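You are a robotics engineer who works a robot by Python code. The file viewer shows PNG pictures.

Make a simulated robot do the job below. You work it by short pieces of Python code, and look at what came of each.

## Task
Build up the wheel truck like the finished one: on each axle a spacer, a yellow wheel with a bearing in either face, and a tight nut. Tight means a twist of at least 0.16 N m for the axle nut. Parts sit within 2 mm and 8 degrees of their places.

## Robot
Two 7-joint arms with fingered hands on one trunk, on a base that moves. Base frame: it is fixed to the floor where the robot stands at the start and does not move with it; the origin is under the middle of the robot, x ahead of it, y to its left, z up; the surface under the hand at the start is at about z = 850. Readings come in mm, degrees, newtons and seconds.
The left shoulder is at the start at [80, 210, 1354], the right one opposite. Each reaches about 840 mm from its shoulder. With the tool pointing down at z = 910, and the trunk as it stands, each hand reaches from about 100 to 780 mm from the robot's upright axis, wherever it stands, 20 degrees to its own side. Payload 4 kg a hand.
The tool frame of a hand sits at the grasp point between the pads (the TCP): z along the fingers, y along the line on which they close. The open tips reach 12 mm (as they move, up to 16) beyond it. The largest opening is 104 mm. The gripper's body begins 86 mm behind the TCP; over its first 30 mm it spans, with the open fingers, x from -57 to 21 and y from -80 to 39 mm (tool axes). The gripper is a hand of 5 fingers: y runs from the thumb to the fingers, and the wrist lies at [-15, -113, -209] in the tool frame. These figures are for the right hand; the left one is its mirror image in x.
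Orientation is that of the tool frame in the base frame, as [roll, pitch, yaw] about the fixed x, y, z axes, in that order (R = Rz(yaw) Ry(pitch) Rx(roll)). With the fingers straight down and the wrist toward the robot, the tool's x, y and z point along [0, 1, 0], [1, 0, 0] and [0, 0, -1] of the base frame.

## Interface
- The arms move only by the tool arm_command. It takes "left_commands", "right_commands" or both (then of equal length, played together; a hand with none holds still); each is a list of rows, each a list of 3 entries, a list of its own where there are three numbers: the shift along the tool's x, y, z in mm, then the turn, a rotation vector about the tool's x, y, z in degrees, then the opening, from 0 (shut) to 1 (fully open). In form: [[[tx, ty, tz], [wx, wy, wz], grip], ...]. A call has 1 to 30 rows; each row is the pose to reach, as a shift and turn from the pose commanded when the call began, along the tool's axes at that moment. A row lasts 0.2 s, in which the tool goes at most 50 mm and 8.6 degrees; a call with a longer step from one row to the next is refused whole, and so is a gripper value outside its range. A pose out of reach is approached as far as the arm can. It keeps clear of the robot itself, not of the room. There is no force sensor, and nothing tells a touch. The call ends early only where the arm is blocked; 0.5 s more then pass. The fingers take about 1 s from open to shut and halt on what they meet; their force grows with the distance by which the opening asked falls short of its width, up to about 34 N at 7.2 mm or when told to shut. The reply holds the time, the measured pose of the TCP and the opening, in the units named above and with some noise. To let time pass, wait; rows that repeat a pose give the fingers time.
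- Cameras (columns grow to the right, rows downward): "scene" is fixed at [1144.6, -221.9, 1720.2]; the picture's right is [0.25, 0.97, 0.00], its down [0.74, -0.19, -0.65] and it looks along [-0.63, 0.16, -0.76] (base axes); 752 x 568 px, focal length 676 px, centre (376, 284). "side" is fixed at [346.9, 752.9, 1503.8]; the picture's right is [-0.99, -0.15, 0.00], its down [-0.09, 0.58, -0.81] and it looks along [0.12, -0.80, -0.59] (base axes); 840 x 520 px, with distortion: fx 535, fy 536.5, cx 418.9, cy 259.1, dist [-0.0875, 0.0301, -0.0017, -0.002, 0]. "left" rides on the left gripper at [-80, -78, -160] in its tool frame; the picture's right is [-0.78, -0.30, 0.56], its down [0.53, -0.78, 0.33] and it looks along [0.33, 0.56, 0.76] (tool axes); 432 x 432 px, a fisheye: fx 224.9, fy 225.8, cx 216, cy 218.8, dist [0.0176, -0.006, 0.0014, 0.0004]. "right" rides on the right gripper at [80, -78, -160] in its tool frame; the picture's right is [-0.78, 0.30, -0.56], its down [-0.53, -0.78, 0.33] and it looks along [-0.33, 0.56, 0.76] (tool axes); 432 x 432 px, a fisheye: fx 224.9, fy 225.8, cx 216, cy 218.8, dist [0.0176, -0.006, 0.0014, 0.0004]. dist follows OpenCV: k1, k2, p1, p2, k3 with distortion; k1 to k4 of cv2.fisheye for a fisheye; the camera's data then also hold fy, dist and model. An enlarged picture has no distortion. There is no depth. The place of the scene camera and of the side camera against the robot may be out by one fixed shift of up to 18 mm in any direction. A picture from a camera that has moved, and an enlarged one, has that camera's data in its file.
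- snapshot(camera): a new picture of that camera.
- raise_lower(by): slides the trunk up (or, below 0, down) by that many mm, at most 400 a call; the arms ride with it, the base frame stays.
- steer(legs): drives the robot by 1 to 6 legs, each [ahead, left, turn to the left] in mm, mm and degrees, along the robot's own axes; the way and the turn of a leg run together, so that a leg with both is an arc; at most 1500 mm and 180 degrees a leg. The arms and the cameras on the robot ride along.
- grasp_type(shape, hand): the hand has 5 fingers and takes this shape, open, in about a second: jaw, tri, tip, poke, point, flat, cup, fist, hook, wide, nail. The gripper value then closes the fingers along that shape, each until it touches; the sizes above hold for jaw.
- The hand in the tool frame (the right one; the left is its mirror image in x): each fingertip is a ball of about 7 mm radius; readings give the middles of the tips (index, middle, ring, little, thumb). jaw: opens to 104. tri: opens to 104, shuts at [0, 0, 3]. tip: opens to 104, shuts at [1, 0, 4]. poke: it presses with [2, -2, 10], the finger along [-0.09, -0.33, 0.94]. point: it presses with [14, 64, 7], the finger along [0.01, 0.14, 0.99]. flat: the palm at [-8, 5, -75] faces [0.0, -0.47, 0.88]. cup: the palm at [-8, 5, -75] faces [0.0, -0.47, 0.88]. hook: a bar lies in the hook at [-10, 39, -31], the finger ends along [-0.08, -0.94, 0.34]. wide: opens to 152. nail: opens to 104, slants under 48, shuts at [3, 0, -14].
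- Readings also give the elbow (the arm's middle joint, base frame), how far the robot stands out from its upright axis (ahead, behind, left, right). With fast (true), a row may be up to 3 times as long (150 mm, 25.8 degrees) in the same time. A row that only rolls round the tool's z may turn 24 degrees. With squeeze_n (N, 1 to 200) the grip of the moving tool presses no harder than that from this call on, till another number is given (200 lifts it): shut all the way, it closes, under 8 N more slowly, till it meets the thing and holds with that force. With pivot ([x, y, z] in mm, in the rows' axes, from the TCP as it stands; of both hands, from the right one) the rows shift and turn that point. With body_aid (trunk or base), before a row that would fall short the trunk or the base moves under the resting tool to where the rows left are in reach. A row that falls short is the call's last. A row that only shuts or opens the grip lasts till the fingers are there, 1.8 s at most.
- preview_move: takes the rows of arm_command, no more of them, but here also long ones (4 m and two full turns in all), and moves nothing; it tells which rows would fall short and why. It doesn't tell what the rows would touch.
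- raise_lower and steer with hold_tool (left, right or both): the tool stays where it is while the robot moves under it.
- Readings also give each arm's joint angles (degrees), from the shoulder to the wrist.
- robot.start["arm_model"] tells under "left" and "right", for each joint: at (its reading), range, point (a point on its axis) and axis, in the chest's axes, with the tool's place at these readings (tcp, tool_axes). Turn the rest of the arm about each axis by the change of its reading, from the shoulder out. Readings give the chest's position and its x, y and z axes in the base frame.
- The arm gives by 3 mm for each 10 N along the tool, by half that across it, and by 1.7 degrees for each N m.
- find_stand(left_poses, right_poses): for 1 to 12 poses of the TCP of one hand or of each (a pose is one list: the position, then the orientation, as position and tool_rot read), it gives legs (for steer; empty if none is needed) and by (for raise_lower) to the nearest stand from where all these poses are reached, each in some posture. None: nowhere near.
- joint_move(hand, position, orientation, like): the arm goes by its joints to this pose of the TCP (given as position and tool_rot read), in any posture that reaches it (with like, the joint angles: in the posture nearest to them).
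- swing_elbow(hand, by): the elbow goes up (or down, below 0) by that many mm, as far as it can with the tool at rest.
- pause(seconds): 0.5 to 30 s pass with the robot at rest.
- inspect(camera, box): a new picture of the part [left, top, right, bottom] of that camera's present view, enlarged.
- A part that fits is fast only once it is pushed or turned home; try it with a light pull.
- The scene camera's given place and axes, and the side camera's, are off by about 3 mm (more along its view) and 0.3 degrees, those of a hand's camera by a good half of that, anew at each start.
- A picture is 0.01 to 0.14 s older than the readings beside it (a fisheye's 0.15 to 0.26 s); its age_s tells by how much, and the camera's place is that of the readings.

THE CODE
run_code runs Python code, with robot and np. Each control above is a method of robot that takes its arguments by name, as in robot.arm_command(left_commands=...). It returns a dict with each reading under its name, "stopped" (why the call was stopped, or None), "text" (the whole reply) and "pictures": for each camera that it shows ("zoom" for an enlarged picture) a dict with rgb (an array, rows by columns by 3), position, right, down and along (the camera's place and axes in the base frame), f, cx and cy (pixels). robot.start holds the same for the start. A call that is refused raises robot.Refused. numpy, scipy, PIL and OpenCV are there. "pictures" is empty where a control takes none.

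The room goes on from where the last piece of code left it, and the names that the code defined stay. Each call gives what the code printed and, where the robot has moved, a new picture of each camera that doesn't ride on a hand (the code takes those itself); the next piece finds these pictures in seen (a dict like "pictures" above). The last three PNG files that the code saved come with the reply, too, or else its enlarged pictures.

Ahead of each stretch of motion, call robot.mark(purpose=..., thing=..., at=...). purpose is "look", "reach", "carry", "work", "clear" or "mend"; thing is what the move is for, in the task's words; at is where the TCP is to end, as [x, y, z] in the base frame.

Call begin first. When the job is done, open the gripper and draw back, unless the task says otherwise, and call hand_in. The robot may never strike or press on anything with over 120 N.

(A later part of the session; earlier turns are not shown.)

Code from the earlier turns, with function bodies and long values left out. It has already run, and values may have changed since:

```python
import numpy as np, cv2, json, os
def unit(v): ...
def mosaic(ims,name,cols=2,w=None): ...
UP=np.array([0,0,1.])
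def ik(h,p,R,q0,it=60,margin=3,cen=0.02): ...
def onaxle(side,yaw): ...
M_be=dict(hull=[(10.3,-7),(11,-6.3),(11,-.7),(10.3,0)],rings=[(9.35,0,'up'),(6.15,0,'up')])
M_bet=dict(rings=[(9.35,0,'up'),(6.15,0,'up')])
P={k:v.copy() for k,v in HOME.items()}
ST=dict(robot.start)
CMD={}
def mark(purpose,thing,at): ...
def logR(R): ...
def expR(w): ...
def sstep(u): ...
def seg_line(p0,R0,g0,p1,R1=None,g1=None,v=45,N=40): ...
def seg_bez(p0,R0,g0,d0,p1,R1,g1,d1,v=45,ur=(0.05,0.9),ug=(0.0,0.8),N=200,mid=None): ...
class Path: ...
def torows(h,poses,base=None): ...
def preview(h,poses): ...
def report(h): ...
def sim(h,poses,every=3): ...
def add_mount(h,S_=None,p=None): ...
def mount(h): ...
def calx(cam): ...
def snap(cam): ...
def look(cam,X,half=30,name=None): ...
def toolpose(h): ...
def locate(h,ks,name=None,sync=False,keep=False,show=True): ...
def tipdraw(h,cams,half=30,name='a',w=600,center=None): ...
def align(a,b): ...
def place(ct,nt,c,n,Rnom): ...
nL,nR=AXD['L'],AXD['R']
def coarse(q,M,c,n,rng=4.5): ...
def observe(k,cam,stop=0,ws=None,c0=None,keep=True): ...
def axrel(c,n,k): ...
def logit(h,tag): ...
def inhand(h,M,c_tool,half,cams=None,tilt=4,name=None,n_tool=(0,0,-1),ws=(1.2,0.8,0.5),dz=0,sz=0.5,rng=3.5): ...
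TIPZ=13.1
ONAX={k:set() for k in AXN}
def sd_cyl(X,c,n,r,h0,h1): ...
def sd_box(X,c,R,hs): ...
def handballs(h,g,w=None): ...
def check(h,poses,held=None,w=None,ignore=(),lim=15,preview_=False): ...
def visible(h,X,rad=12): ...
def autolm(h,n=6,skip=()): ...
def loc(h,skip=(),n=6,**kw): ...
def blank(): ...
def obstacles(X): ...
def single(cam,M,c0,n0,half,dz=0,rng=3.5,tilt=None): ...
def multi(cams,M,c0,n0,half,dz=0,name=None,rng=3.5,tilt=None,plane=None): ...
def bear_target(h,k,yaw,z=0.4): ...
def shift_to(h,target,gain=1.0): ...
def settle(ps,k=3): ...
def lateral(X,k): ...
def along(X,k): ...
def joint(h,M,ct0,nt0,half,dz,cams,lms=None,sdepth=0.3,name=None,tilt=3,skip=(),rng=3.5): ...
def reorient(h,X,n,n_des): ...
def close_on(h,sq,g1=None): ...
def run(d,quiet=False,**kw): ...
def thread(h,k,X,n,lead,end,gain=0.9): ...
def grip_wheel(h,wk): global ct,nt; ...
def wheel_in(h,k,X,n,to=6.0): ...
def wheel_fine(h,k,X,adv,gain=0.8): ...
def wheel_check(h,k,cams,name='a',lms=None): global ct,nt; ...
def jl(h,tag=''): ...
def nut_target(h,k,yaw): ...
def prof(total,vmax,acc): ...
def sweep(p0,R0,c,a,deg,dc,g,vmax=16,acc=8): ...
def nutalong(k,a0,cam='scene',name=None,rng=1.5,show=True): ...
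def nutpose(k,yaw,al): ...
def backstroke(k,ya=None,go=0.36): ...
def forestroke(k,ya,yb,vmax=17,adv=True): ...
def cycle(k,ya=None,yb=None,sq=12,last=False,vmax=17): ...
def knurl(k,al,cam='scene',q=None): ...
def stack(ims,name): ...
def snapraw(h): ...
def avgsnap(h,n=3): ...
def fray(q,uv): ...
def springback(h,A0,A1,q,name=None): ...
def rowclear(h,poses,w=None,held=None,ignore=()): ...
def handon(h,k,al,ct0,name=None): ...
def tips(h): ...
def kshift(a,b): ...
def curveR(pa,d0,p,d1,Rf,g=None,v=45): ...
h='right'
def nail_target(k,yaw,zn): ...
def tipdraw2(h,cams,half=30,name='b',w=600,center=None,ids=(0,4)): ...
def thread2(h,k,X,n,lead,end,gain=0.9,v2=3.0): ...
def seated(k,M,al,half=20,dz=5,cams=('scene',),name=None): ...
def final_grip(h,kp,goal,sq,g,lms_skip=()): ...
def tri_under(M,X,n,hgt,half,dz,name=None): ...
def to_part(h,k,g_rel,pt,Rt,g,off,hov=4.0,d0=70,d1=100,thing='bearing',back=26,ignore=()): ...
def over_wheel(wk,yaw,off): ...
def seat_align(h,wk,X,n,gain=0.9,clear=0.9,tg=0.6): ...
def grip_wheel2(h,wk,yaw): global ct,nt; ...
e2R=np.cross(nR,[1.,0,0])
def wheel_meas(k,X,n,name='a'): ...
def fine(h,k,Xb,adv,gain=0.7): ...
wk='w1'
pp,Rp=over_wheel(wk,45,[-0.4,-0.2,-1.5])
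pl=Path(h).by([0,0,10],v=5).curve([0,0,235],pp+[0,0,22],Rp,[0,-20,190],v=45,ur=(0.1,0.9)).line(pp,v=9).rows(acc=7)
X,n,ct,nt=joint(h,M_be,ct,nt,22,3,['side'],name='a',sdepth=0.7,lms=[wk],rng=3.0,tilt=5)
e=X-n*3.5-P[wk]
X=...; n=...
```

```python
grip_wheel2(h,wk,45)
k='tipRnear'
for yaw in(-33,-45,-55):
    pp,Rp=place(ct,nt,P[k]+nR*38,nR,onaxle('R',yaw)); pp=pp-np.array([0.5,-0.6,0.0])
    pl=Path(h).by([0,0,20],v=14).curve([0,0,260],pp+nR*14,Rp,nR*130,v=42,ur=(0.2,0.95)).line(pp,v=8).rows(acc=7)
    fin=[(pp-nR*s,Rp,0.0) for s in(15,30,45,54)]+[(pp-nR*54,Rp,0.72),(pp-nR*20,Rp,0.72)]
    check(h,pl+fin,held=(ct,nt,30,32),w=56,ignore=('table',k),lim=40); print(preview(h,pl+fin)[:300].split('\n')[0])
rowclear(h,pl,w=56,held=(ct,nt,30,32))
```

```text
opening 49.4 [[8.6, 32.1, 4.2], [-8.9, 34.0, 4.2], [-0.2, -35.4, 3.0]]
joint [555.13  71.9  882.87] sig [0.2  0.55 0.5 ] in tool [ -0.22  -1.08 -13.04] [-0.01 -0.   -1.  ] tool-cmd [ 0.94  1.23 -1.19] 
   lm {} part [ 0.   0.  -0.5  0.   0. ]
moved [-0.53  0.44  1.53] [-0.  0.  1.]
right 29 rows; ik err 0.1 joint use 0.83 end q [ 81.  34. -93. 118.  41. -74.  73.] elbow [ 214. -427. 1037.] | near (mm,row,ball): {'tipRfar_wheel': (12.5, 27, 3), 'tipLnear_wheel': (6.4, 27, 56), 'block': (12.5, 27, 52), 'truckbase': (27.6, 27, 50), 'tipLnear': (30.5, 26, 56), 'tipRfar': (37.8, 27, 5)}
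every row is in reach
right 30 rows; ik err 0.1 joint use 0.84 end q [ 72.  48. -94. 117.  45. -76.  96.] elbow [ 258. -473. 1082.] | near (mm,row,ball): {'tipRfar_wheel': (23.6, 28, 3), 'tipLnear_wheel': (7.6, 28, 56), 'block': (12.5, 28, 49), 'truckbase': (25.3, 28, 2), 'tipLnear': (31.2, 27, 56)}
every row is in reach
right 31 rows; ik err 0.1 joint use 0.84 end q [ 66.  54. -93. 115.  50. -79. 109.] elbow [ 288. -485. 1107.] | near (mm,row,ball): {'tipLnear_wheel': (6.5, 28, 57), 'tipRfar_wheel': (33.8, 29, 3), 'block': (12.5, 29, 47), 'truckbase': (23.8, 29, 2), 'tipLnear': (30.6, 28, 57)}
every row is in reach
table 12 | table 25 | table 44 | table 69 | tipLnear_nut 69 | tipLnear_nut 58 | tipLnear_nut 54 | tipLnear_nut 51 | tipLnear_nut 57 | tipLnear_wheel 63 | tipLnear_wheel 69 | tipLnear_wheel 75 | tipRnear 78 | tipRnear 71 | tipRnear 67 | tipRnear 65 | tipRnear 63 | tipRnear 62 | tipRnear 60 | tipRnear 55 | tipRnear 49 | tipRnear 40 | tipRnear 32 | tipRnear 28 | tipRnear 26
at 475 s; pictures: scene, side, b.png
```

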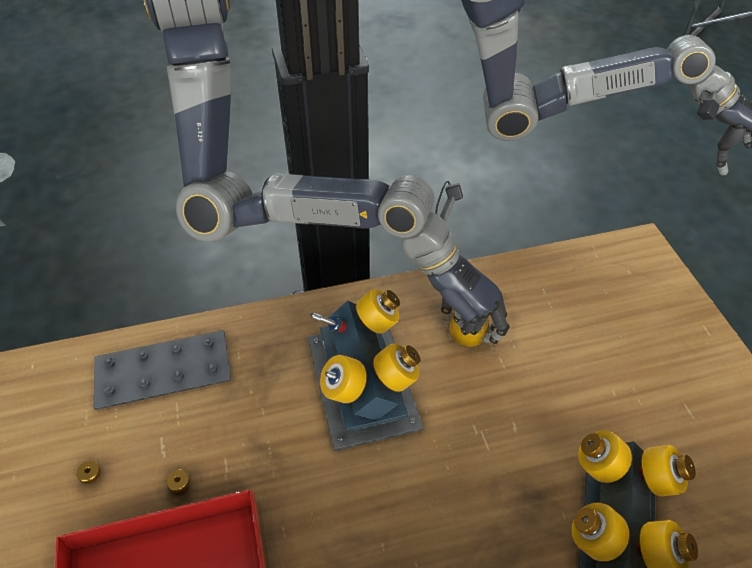

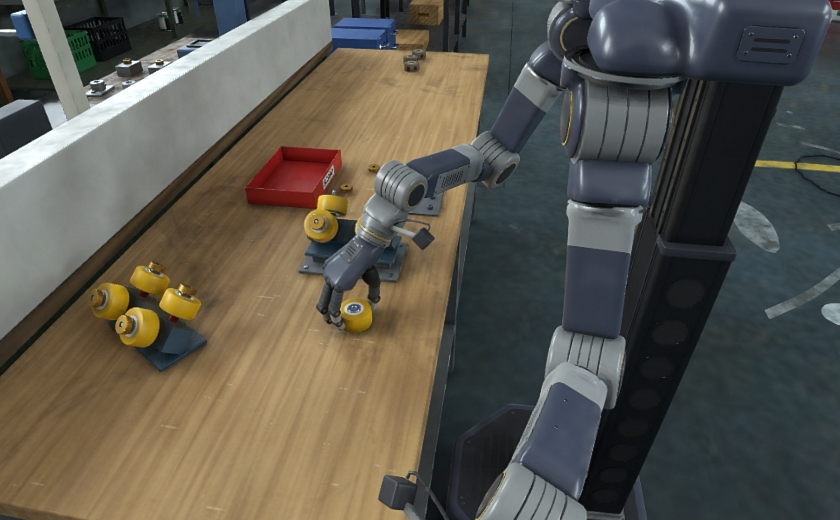

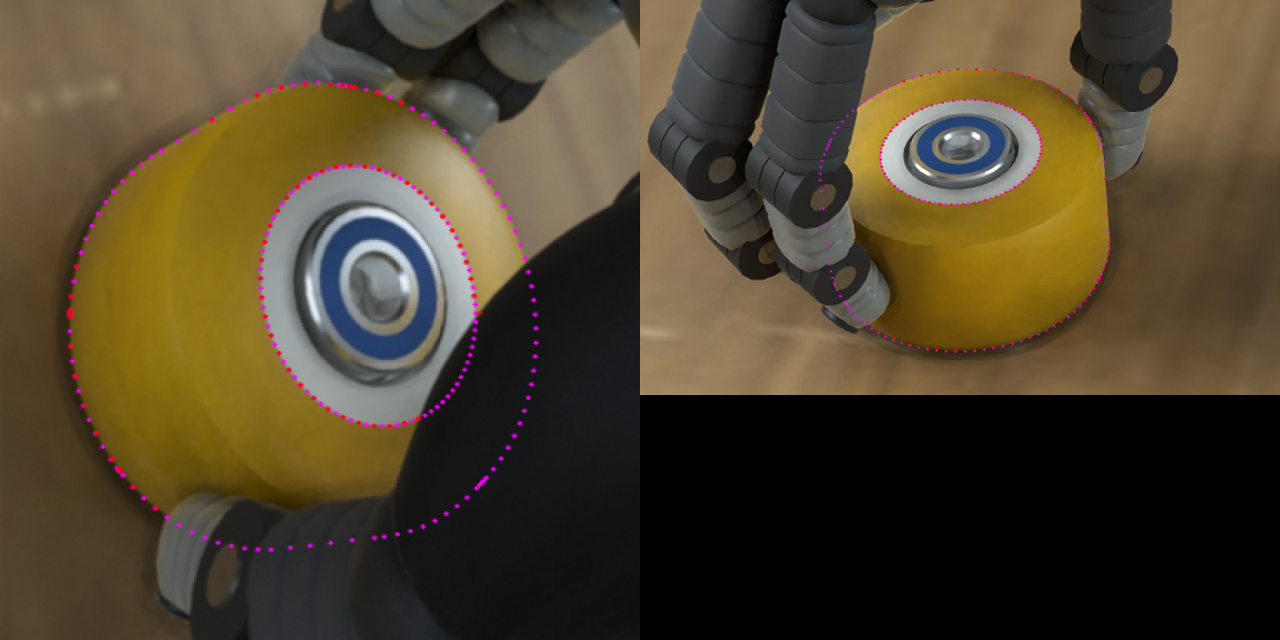

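```python
pp,Rp=place(ct,nt,P[k]+nR*38,nR,onaxle('R',-42)); pp=pp-np.array([0.5,-0.6,0.0])
pl=Path(h).by([0,0,20],v=14).curve([0,0,255],pp+nR*14,Rp,nR*105,v=42,ur=(0.2,0.95)).line(pp,v=8).rows(acc=7)
rowclear(h,pl,w=56,held=(ct,nt,30,32))
mark('carry','yellow wheel',pp); run({h:settle(pl)},quiet=True); print(ST['right_opening'],ST['right_joint angles'])
X,n=wheel_meas(k,P[k]+nR*38,nR)
```

```text
table 12 | table 26 | table 45 | table 70 | tipLnear_nut 69 | tipLnear_nut 57 | tipLnear_nut 52 | tipLnear_nut 48 | tipLnear_nut 54 | tipLnear_wheel 58 | tipLnear_wheel 64 | tipLnear_wheel 71 | tipRnear 64 | tipRnear 57 | tipRnear 53 | tipRnear 53 | tipRnear 52 | tipRnear 50 | tipRnear 46 | tipRnear 40 | tipRnear 33 | tipRnear 28 | tipRnear 26
48.1 [31.0, 9.7, -24.7, 118.6, 22.9, -100.2, 56.6]
wheel miss [0.01, 0.01] rel to tipRnear along 35.66 x 0.45 cross -1.06 tilt x -0.1 cross -0.4
bearing in wheel (if seated): x -0.04 cross -0.40 tilt 0.1
at 480 s; pictures: scene, side, a.png
```

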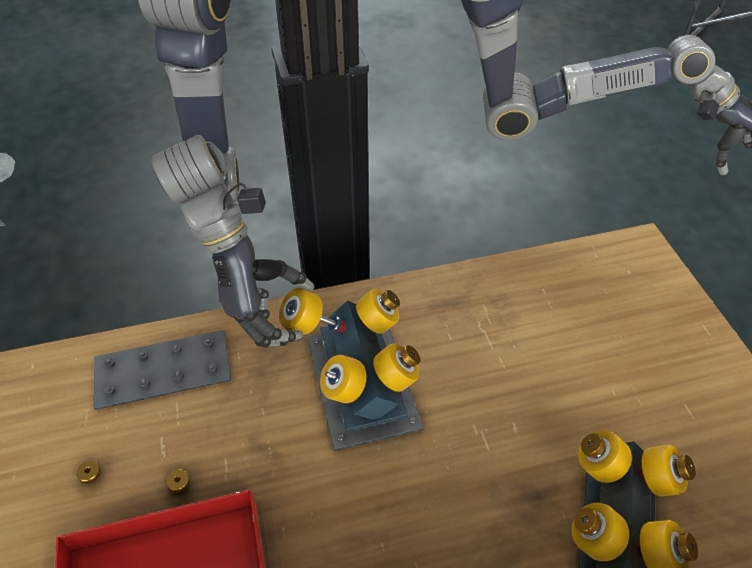

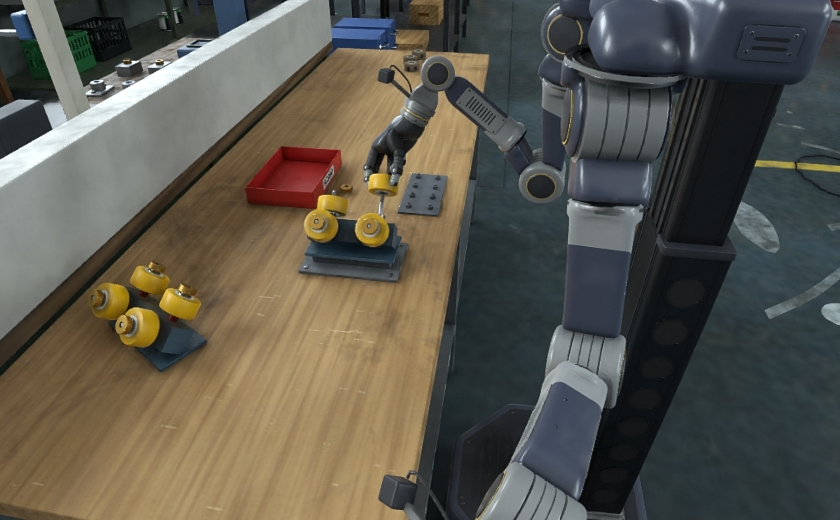

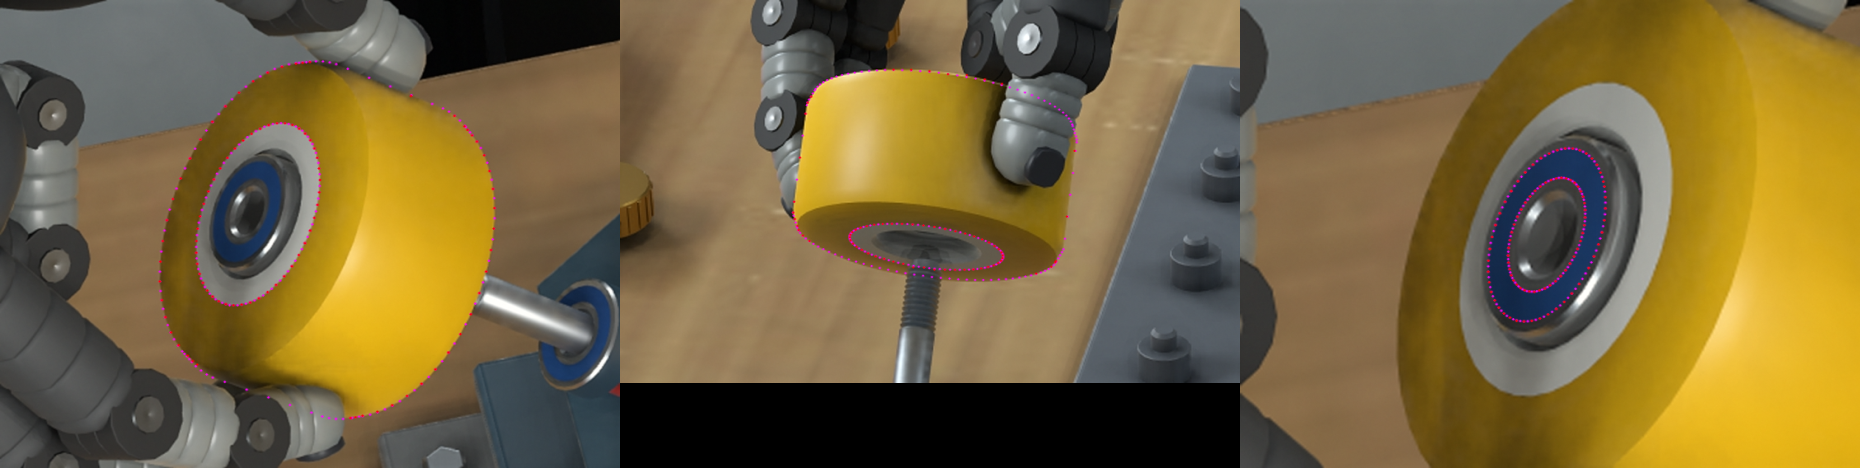

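```python
mark('carry','yellow wheel',CMD[h][0]-nR*51)
p0,R1=CMD[h]; c=np.array([-0.15,0,0])+e2R*1.15; d=along(X,k)
run({h:settle(Path(h).line(p0+c-nR*6,v=5).by(-nR*(d-6-7.2),v=7).rows(acc=4))},quiet=True)
X,n=wheel_meas(k,P[k]+nR*7,nR)
```

```text
wheel miss [0.02, 0.02] rel to tipRnear along 7.90 x -1.30 cross 0.15 tilt x -0.1 cross -0.5
bearing in wheel (if seated): x -0.04 cross -0.36 tilt 0.1
at 482 s; pictures: scene, side, a.png
```

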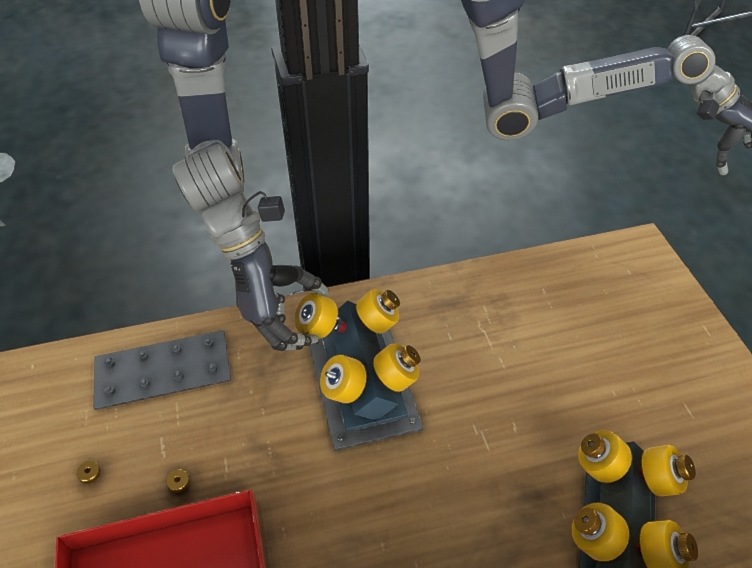

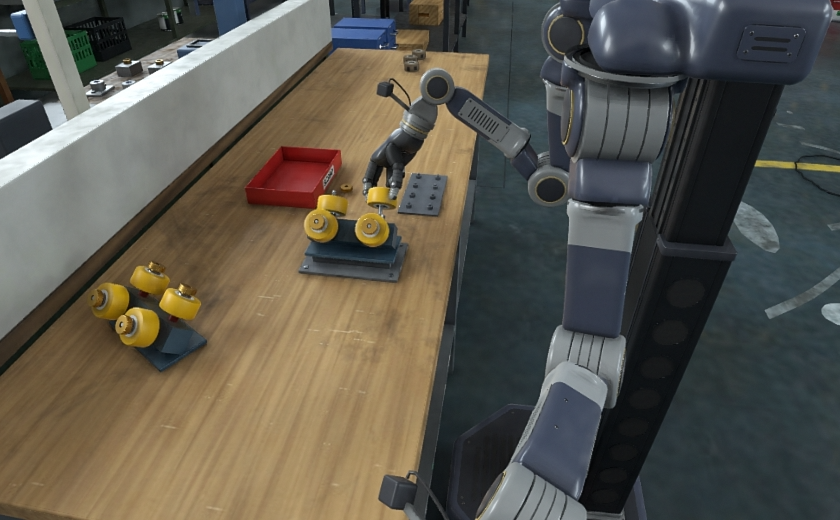

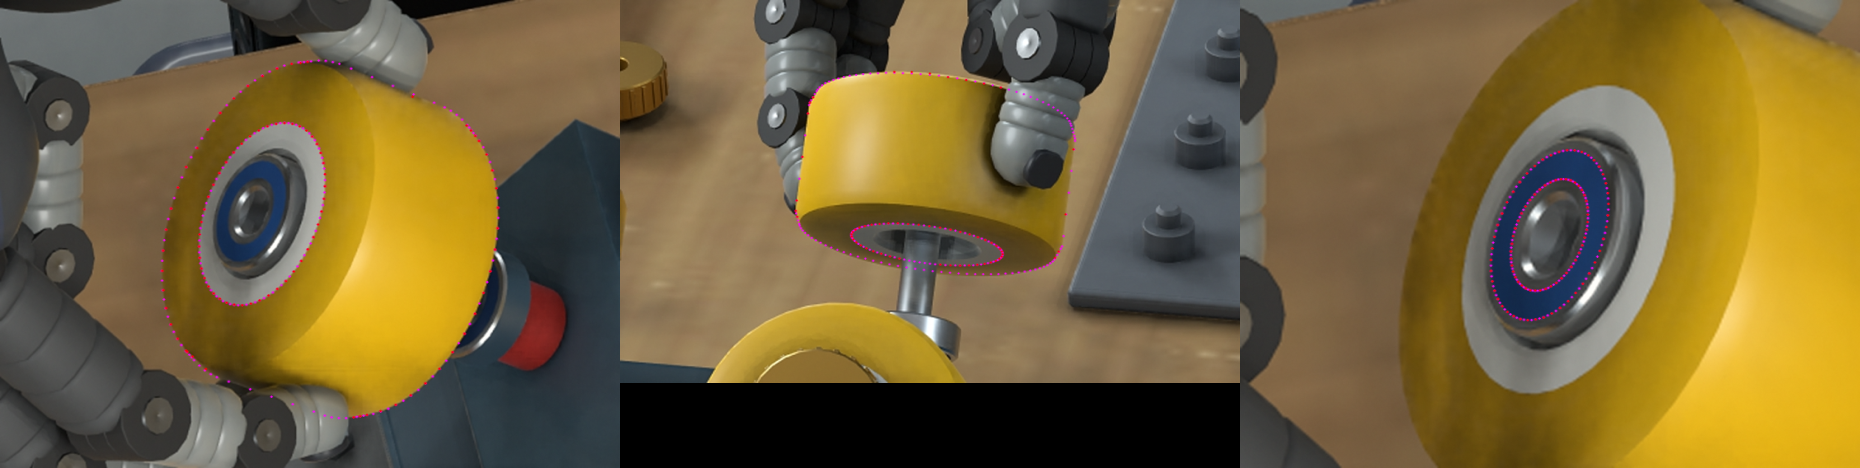

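```python
p0,R1=CMD[h]; c=np.array([0.55,0,0])+e2R*0.3
run({h:settle([(p0+c*u-nR*3.4*v,R1,0.0) for u,v in((0.35,0.25),(0.7,0.6),(1,1))])},quiet=True)
X,n=wheel_meas(k,P[k]+nR*4.5,nR)
```

```text
wheel miss [0.02, 0.02] rel to tipRnear along 4.06 x -0.18 cross 0.67 tilt x 0.2 cross 0.0
bearing in wheel (if seated): x -0.08 cross -0.45 tilt 0.1
at 483 s; pictures: scene, side, a.png
```

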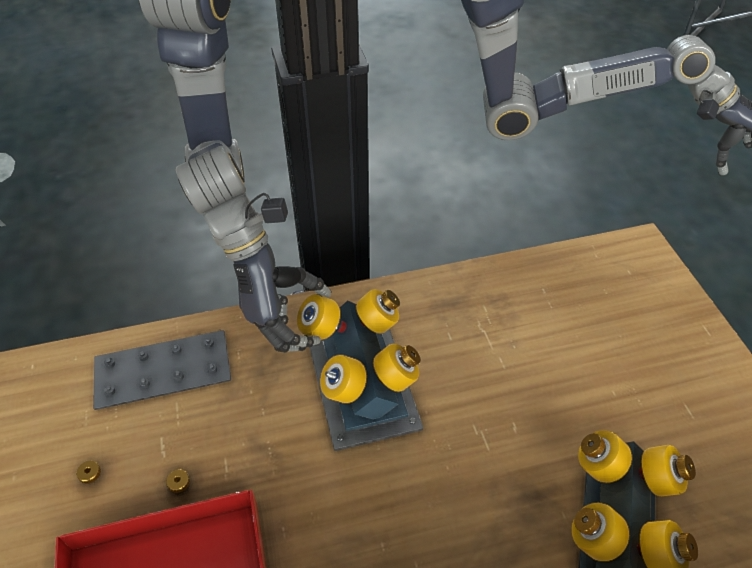

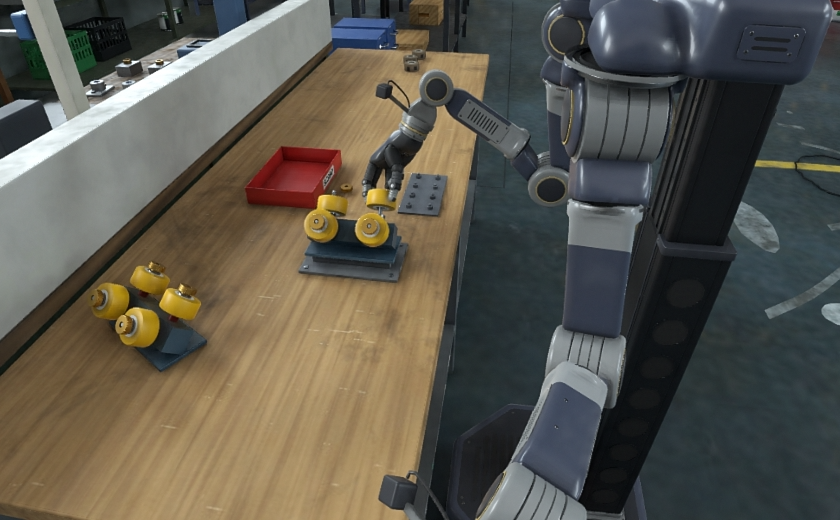

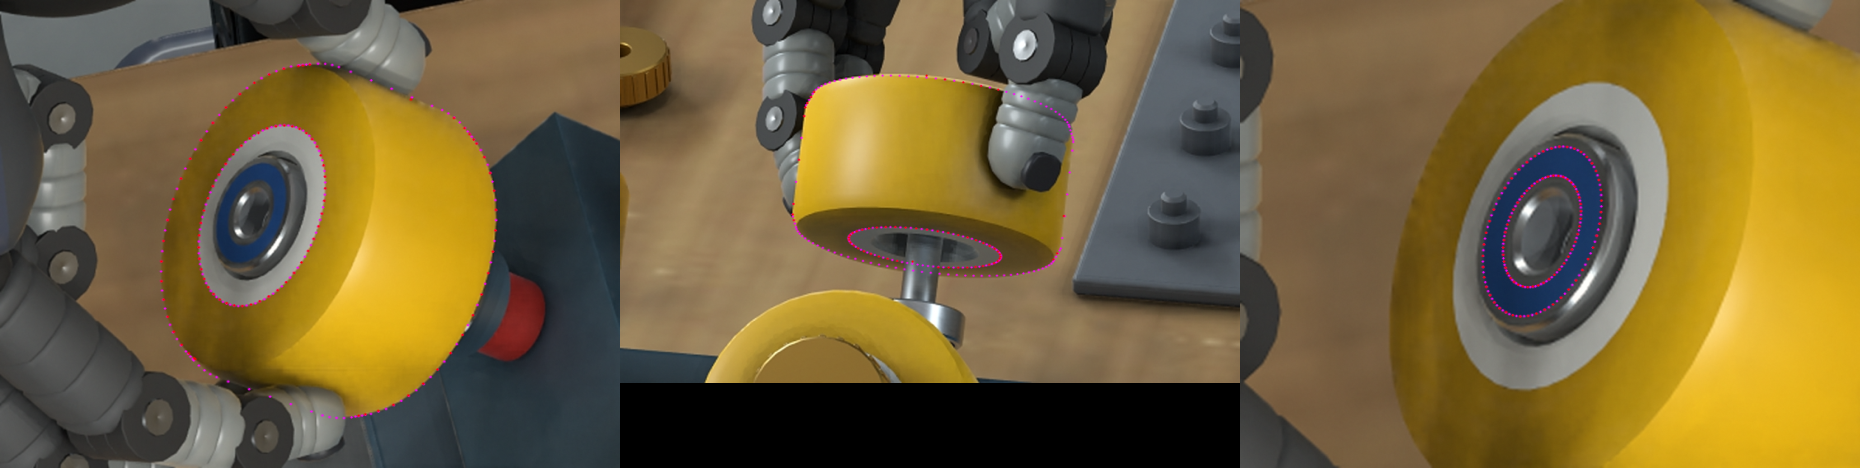

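```python
p0,R1=CMD[h]
run({h:settle([(p0-nR*s+np.array([0.05,0,0])*s,R1,0.0) for s in(1.0,2.2,3.4)],2)},quiet=True)
X,n=wheel_meas(k,P[k]+nR*0.7,nR)
tb=single('scene',M_bet,X+n*2.1,n,20,0,2.0,5); dd=unit(tb[1]-tb[0]['position']); ee=tb[1]-(X+n*2.1); ee=ee-dd*(ee@n)/(dd@n)
if np.linalg.norm(ee)<0.8:
    p0,R0=CMD[h]; d=along(X,k)+15.9; N=8; c=-lateral(X,k)*0.4
    run({h:settle([(p0+c*(i+1)/N-nR*d*(i+1)/N,R0,0.0) for i in range(N)])},quiet=True)
    X,n=wheel_meas(k,P[k]-nR*15.1,nR,'b')
```

```text
wheel miss [0.05, 0.05] rel to tipRnear along 1.80 x -0.25 cross 0.98 tilt x 0.2 cross -0.1
bearing in wheel (if seated): x -1.65 cross -1.94 tilt 0.4
at 484 s; pictures: scene, side, a.png
```

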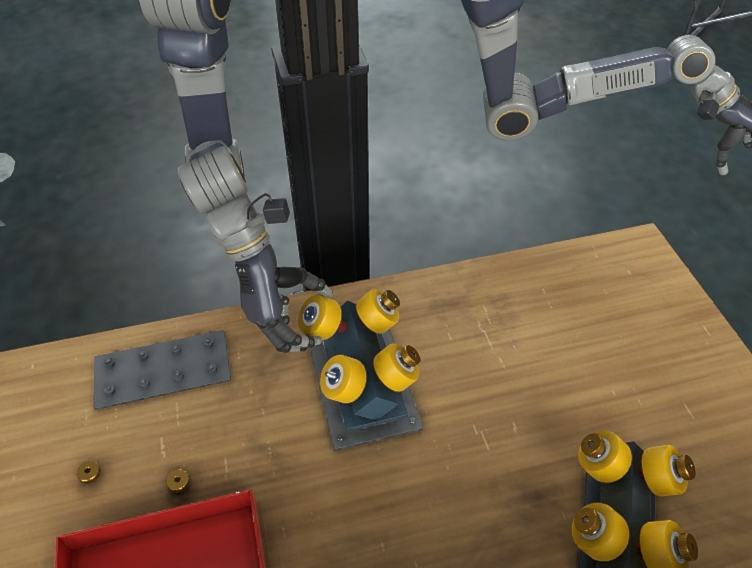

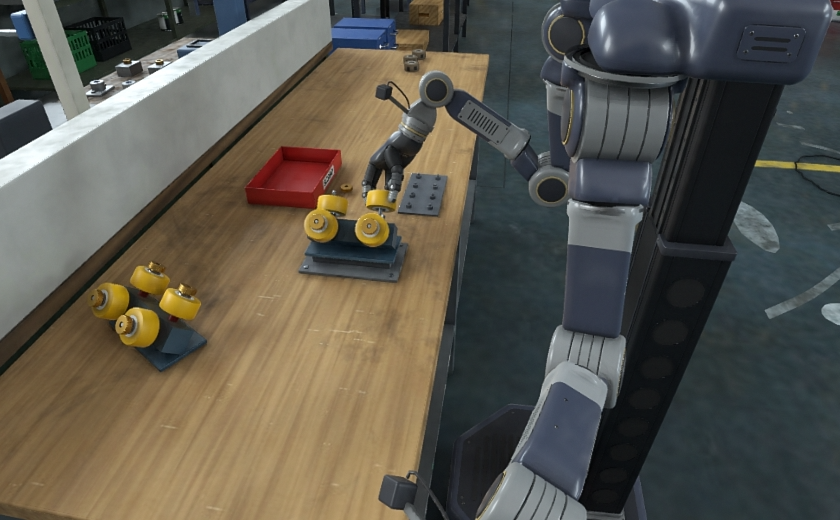

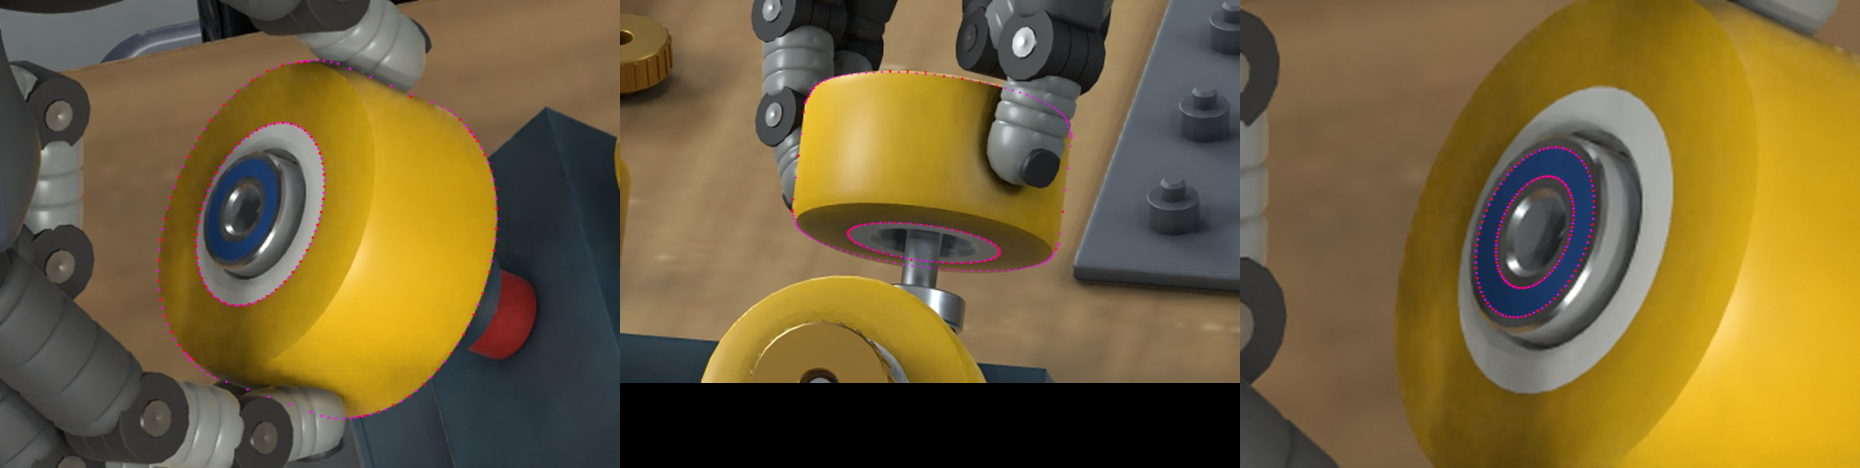

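```python
p0,R1=CMD[h]; c=np.array([0.1,0,0])-e2R*0.5
run({h:settle([(p0+c*u,R1,0.0) for u in(0.4,0.75,1)],3)},quiet=True)
X,n=wheel_meas(k,P[k]+nR*1.7,nR)
```

```text
wheel miss [0.03, 0.03] rel to tipRnear along 1.16 x -0.43 cross 0.74 tilt x 0.2 cross -0.0
bearing in wheel (if seated): x -1.97 cross -2.22 tilt 0.2
at 485 s; pictures: scene, side, a.png
```

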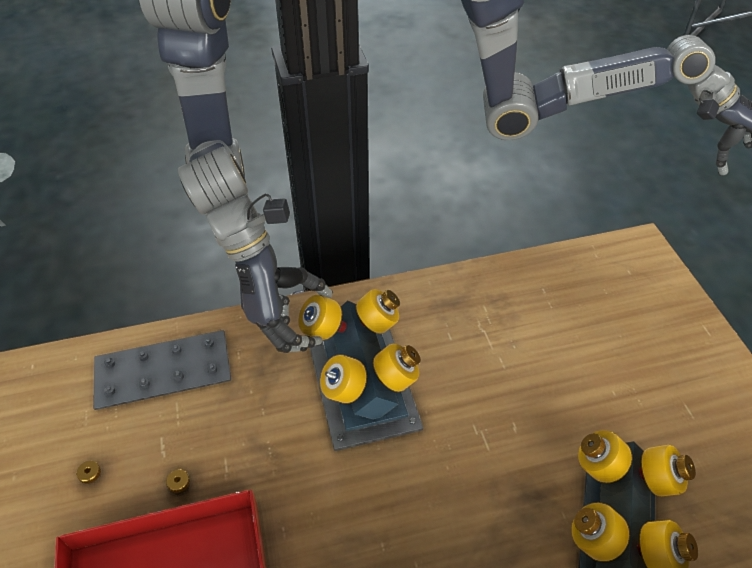

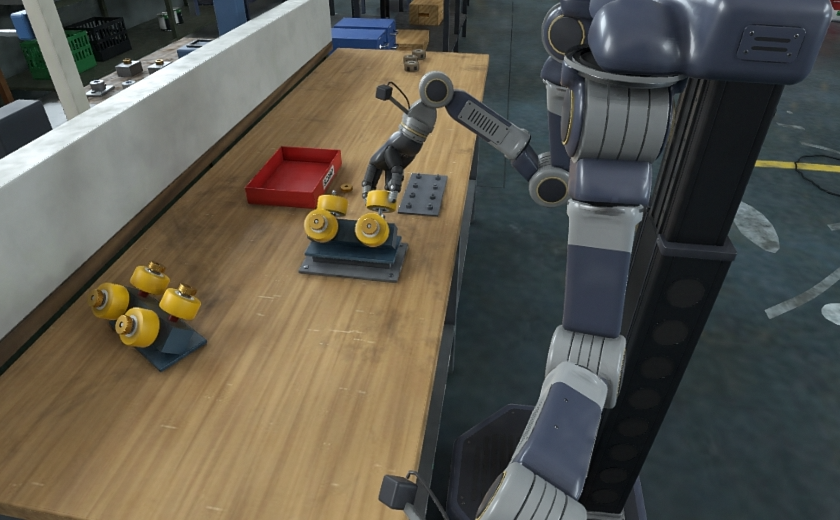

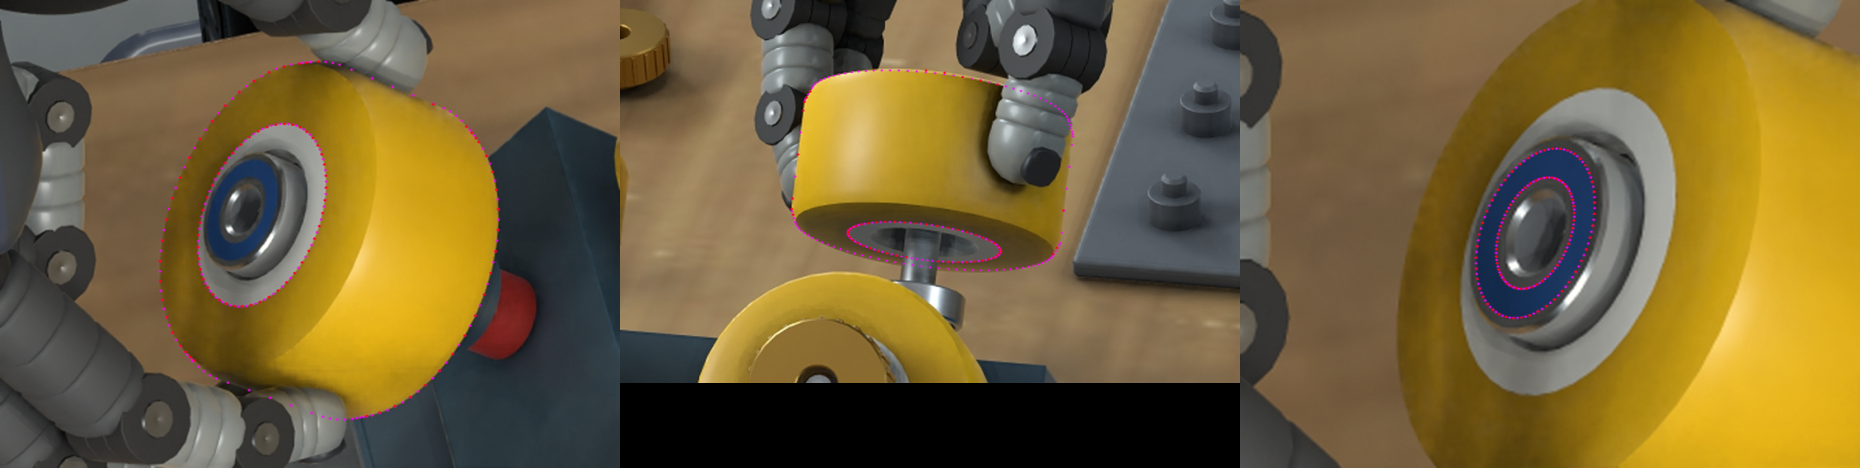

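```python
p0,R1=CMD[h]; c=np.array([0.35,0,0])-e2R*0.5+nR*0.2
run({h:settle([(p0+c*u,R1,0.0) for u in(0.4,0.75,1)],3)},quiet=True)
X,n=wheel_meas(k,P[k]+nR*1.2,nR)
```

```text
wheel miss [0.04, 0.04] rel to tipRnear along 1.35 x -0.19 cross -0.83 tilt x 0.9 cross 0.7
bearing in wheel (if seated): x 0.22 cross 0.55 tilt 0.1
at 487 s; pictures: scene, side, a.png
```

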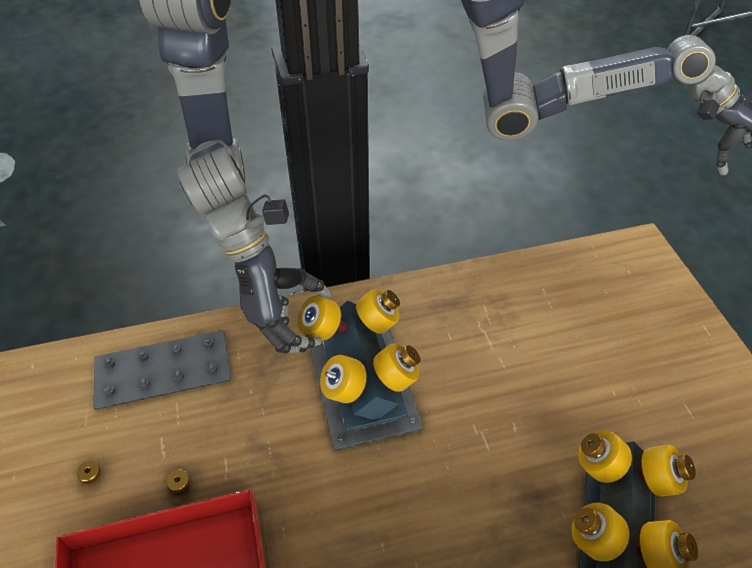

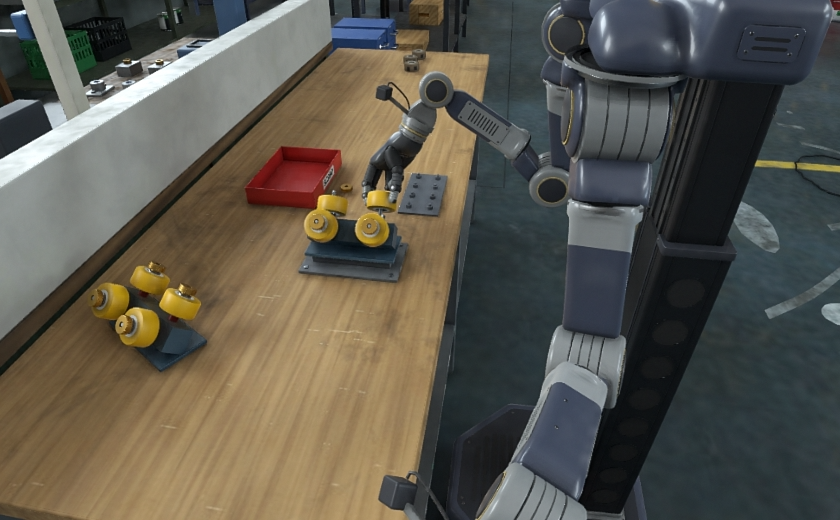

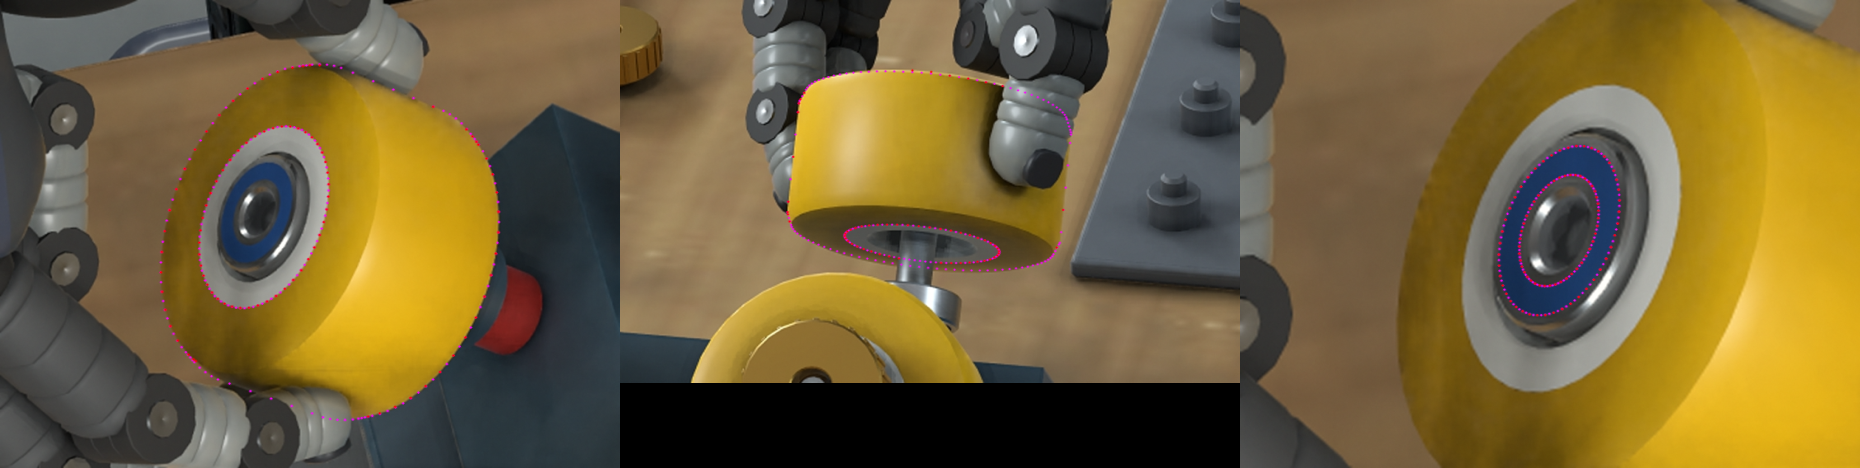

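```python
p0,R1=CMD[h]; c=e2R*0.3
run({h:settle([(p0+c*min(1,s/2.5)-nR*s,R1,0.0) for s in(1.0,2.5,4.3,6.0)],2)},quiet=True)
X,n=wheel_meas(k,P[k]-nR*4.6,nR)
```

```text
wheel miss [0.0, 0.0] rel to tipRnear along -5.13 x 0.55 cross -0.29 tilt x 0.2 cross 0.1
bearing in wheel (if seated): x -0.40 cross 0.03 tilt 0.2
at 488 s; pictures: scene, side, a.png
```

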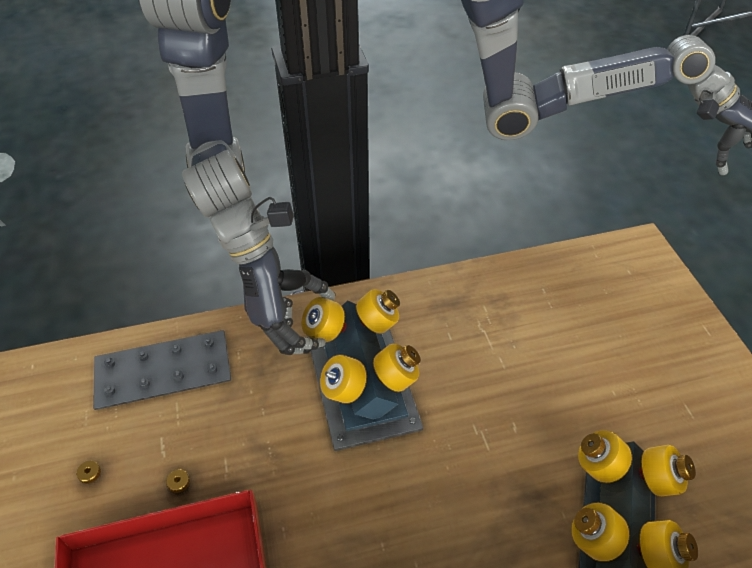

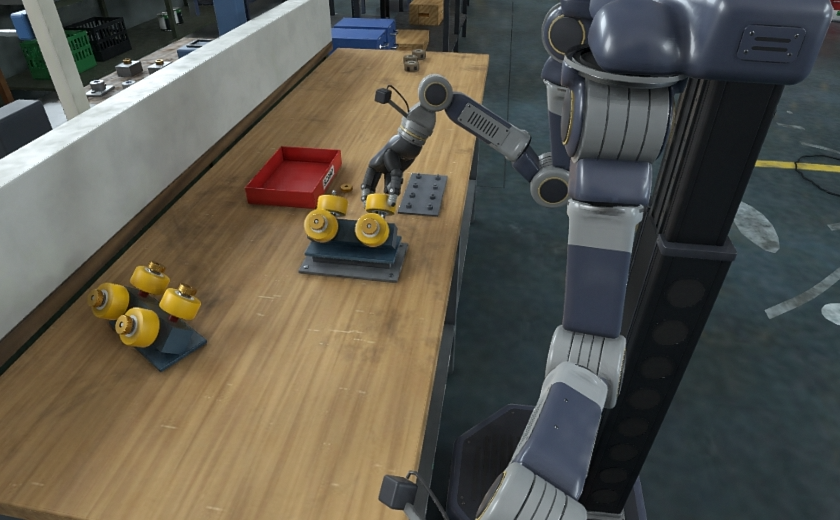

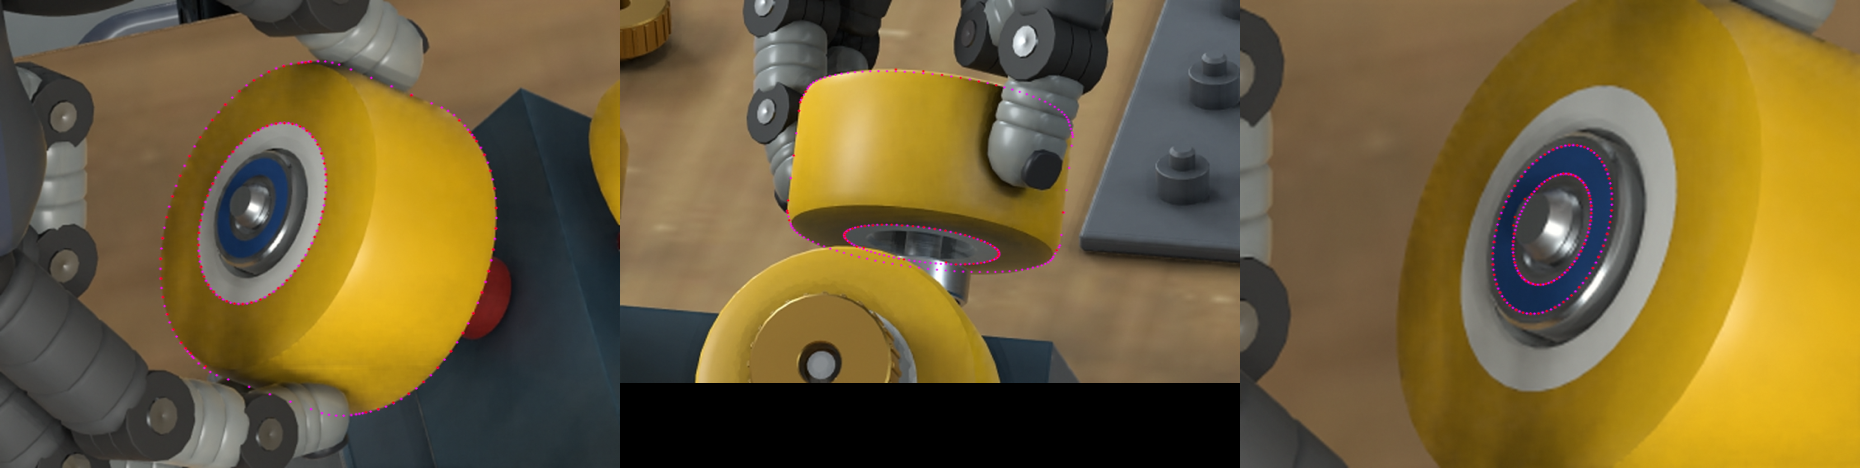

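```python
p0,R0=CMD[h]; d=along(X,k)+15.9; N=5; c=np.array([-0.1,0,0])
run({h:settle([(p0+c*(i+1)/N-nR*d*(i+1)/N,R0,0.0) for i in range(N)],2)},quiet=True)
X,n=wheel_meas(k,P[k]-nR*15.1,nR)
ONAX[k]|={'wh','b_out'}
ch=np.array(ST['chest position']); print(ch)
for kk in('tipRnear','tipRfar'):
    q=np.array(ST['right_joint angles']); out=[]
    for y in range(-40,221,10):
        q,e,Ps=ik(h,P[kk]+nR*2-ch,onaxle('R',y),q)
        if y%20==0 or e>1: out.append((y,round(e,0),q.round(0).astype(int).tolist()))
        if e>1: break
    q=np.array(ST['right_joint angles'])
    for y in range(-40,-141,-10):
        q,e,Ps=ik(h,P[kk]+nR*2-ch,onaxle('R',y),q)
        if y%20==0 or e>1: out.append((y,round(e,0),q.round(0).astype(int).tolist()))
        if e>1: break
    print(kk); [print('  ',o) for o in out]
```

```text
wheel miss [0.03, 0.03] rel to tipRnear along -14.96 x 0.22 cross 0.45 tilt x -0.1 cross -0.1
bearing in wheel (if seated): x -0.03 cross -0.36 tilt 0.2
[ 130.8  -45.1 1285.1]
tipRnear
   (-40, np.float64(0.0), [30, 6, -26, 117, 21, -94, 55])
   (-20, np.float64(0.0), [34, 0, -23, 117, 32, -84, 29])
   (0, np.float64(0.0), [37, -2, -19, 112, 47, -81, 2])
   (20, np.float64(0.0), [39, 0, -16, 105, 62, -83, -22])
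   (40, np.float64(0.0), [40, 5, -16, 96, 74, -89, -44])
   (60, np.float64(0.0), [41, 11, -19, 87, 83, -95, -62])
   (80, np.float64(0.0), [43, 19, -26, 77, 91, -102, -80])
   (100, np.float64(0.0), [45, 28, -38, 69, 99, -106, -97])
   (120, np.float64(0.0), [45, 38, -52, 63, 107, -108, -116])
   (140, np.float64(0.0), [43, 48, -63, 60, 113, -110, -134])
   (160, np.float64(0.0), [41, 55, -72, 60, 114, -110, -151])
   (180, np.float64(0.0), [40, 61, -78, 64, 111, -109, -166])
   (190, np.float64(8.0), [39, 58, -72, 69, 101, -112, -169])
   (-40, np.float64(0.0), [30, 6, -26, 117, 21, -94, 55])
   (-60, np.float64(0.0), [26, 15, -29, 114, 18, -107, 79])
   (-80, np.float64(0.0), [52, 46, -76, 107, 52, -102, 124])
   (-100, np.float64(0.0), [48, 60, -81, 99, 71, -100, 145])
   (-120, np.float64(0.0), [45, 69, -87, 89, 89, -97, 158])
   (-140, np.float64(0.0), [42, 75, -94, 80, 107, -95, 167])
tipRfar
   (-40, np.float64(0.0), [25, 25, -28, 97, 27, -88, 61])
   (-20, np.float64(0.0), [32, 20, -30, 97, 36, -77, 37])
   (0, np.float64(0.0), [37, 18, -30, 93, 50, -71, 10])
   (20, np.float64(0.0), [40, 20, -30, 86, 67, -70, -17])
   (40, np.float64(0.0), [40, 24, -30, 76, 82, -75, -43])
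   (60, np.float64(0.0), [38, 31, -31, 64, 94, -82, -66])
   (80, np.float64(0.0), [34, 39, -33, 51, 102, -92, -87])
   (100, np.float64(0.0), [29, 48, -37, 37, 106, -102, -108])
   (120, np.float64(0.0), [23, 57, -42, 25, 107, -110, -130])
   (140, np.float64(0.0), [19, 70, -97, 15, 152, -112, -156])
   (150, np.float64(3.0), [18, 73, -111, 15, 161, -112, -166])
   (-40, np.float64(0.0), [25, 25, -28, 97, 27, -88, 61])
   (-60, np.float64(0.0), [22, 32, -30, 92, 25, -99, 82])
   (-80, np.float64(0.0), [20, 40, -33, 84, 30, -109, 102])
   (-100, np.float64(0.0), [31, 59, -64, 73, 63, -103, 131])
   (-120, np.float64(0.0), [28, 67, -70, 61, 79, -105, 144])
   (-140, np.float64(0.0), [24, 72, -77, 48, 95, -106, 154])
at 490 s; pictures: scene, side, a.png
```

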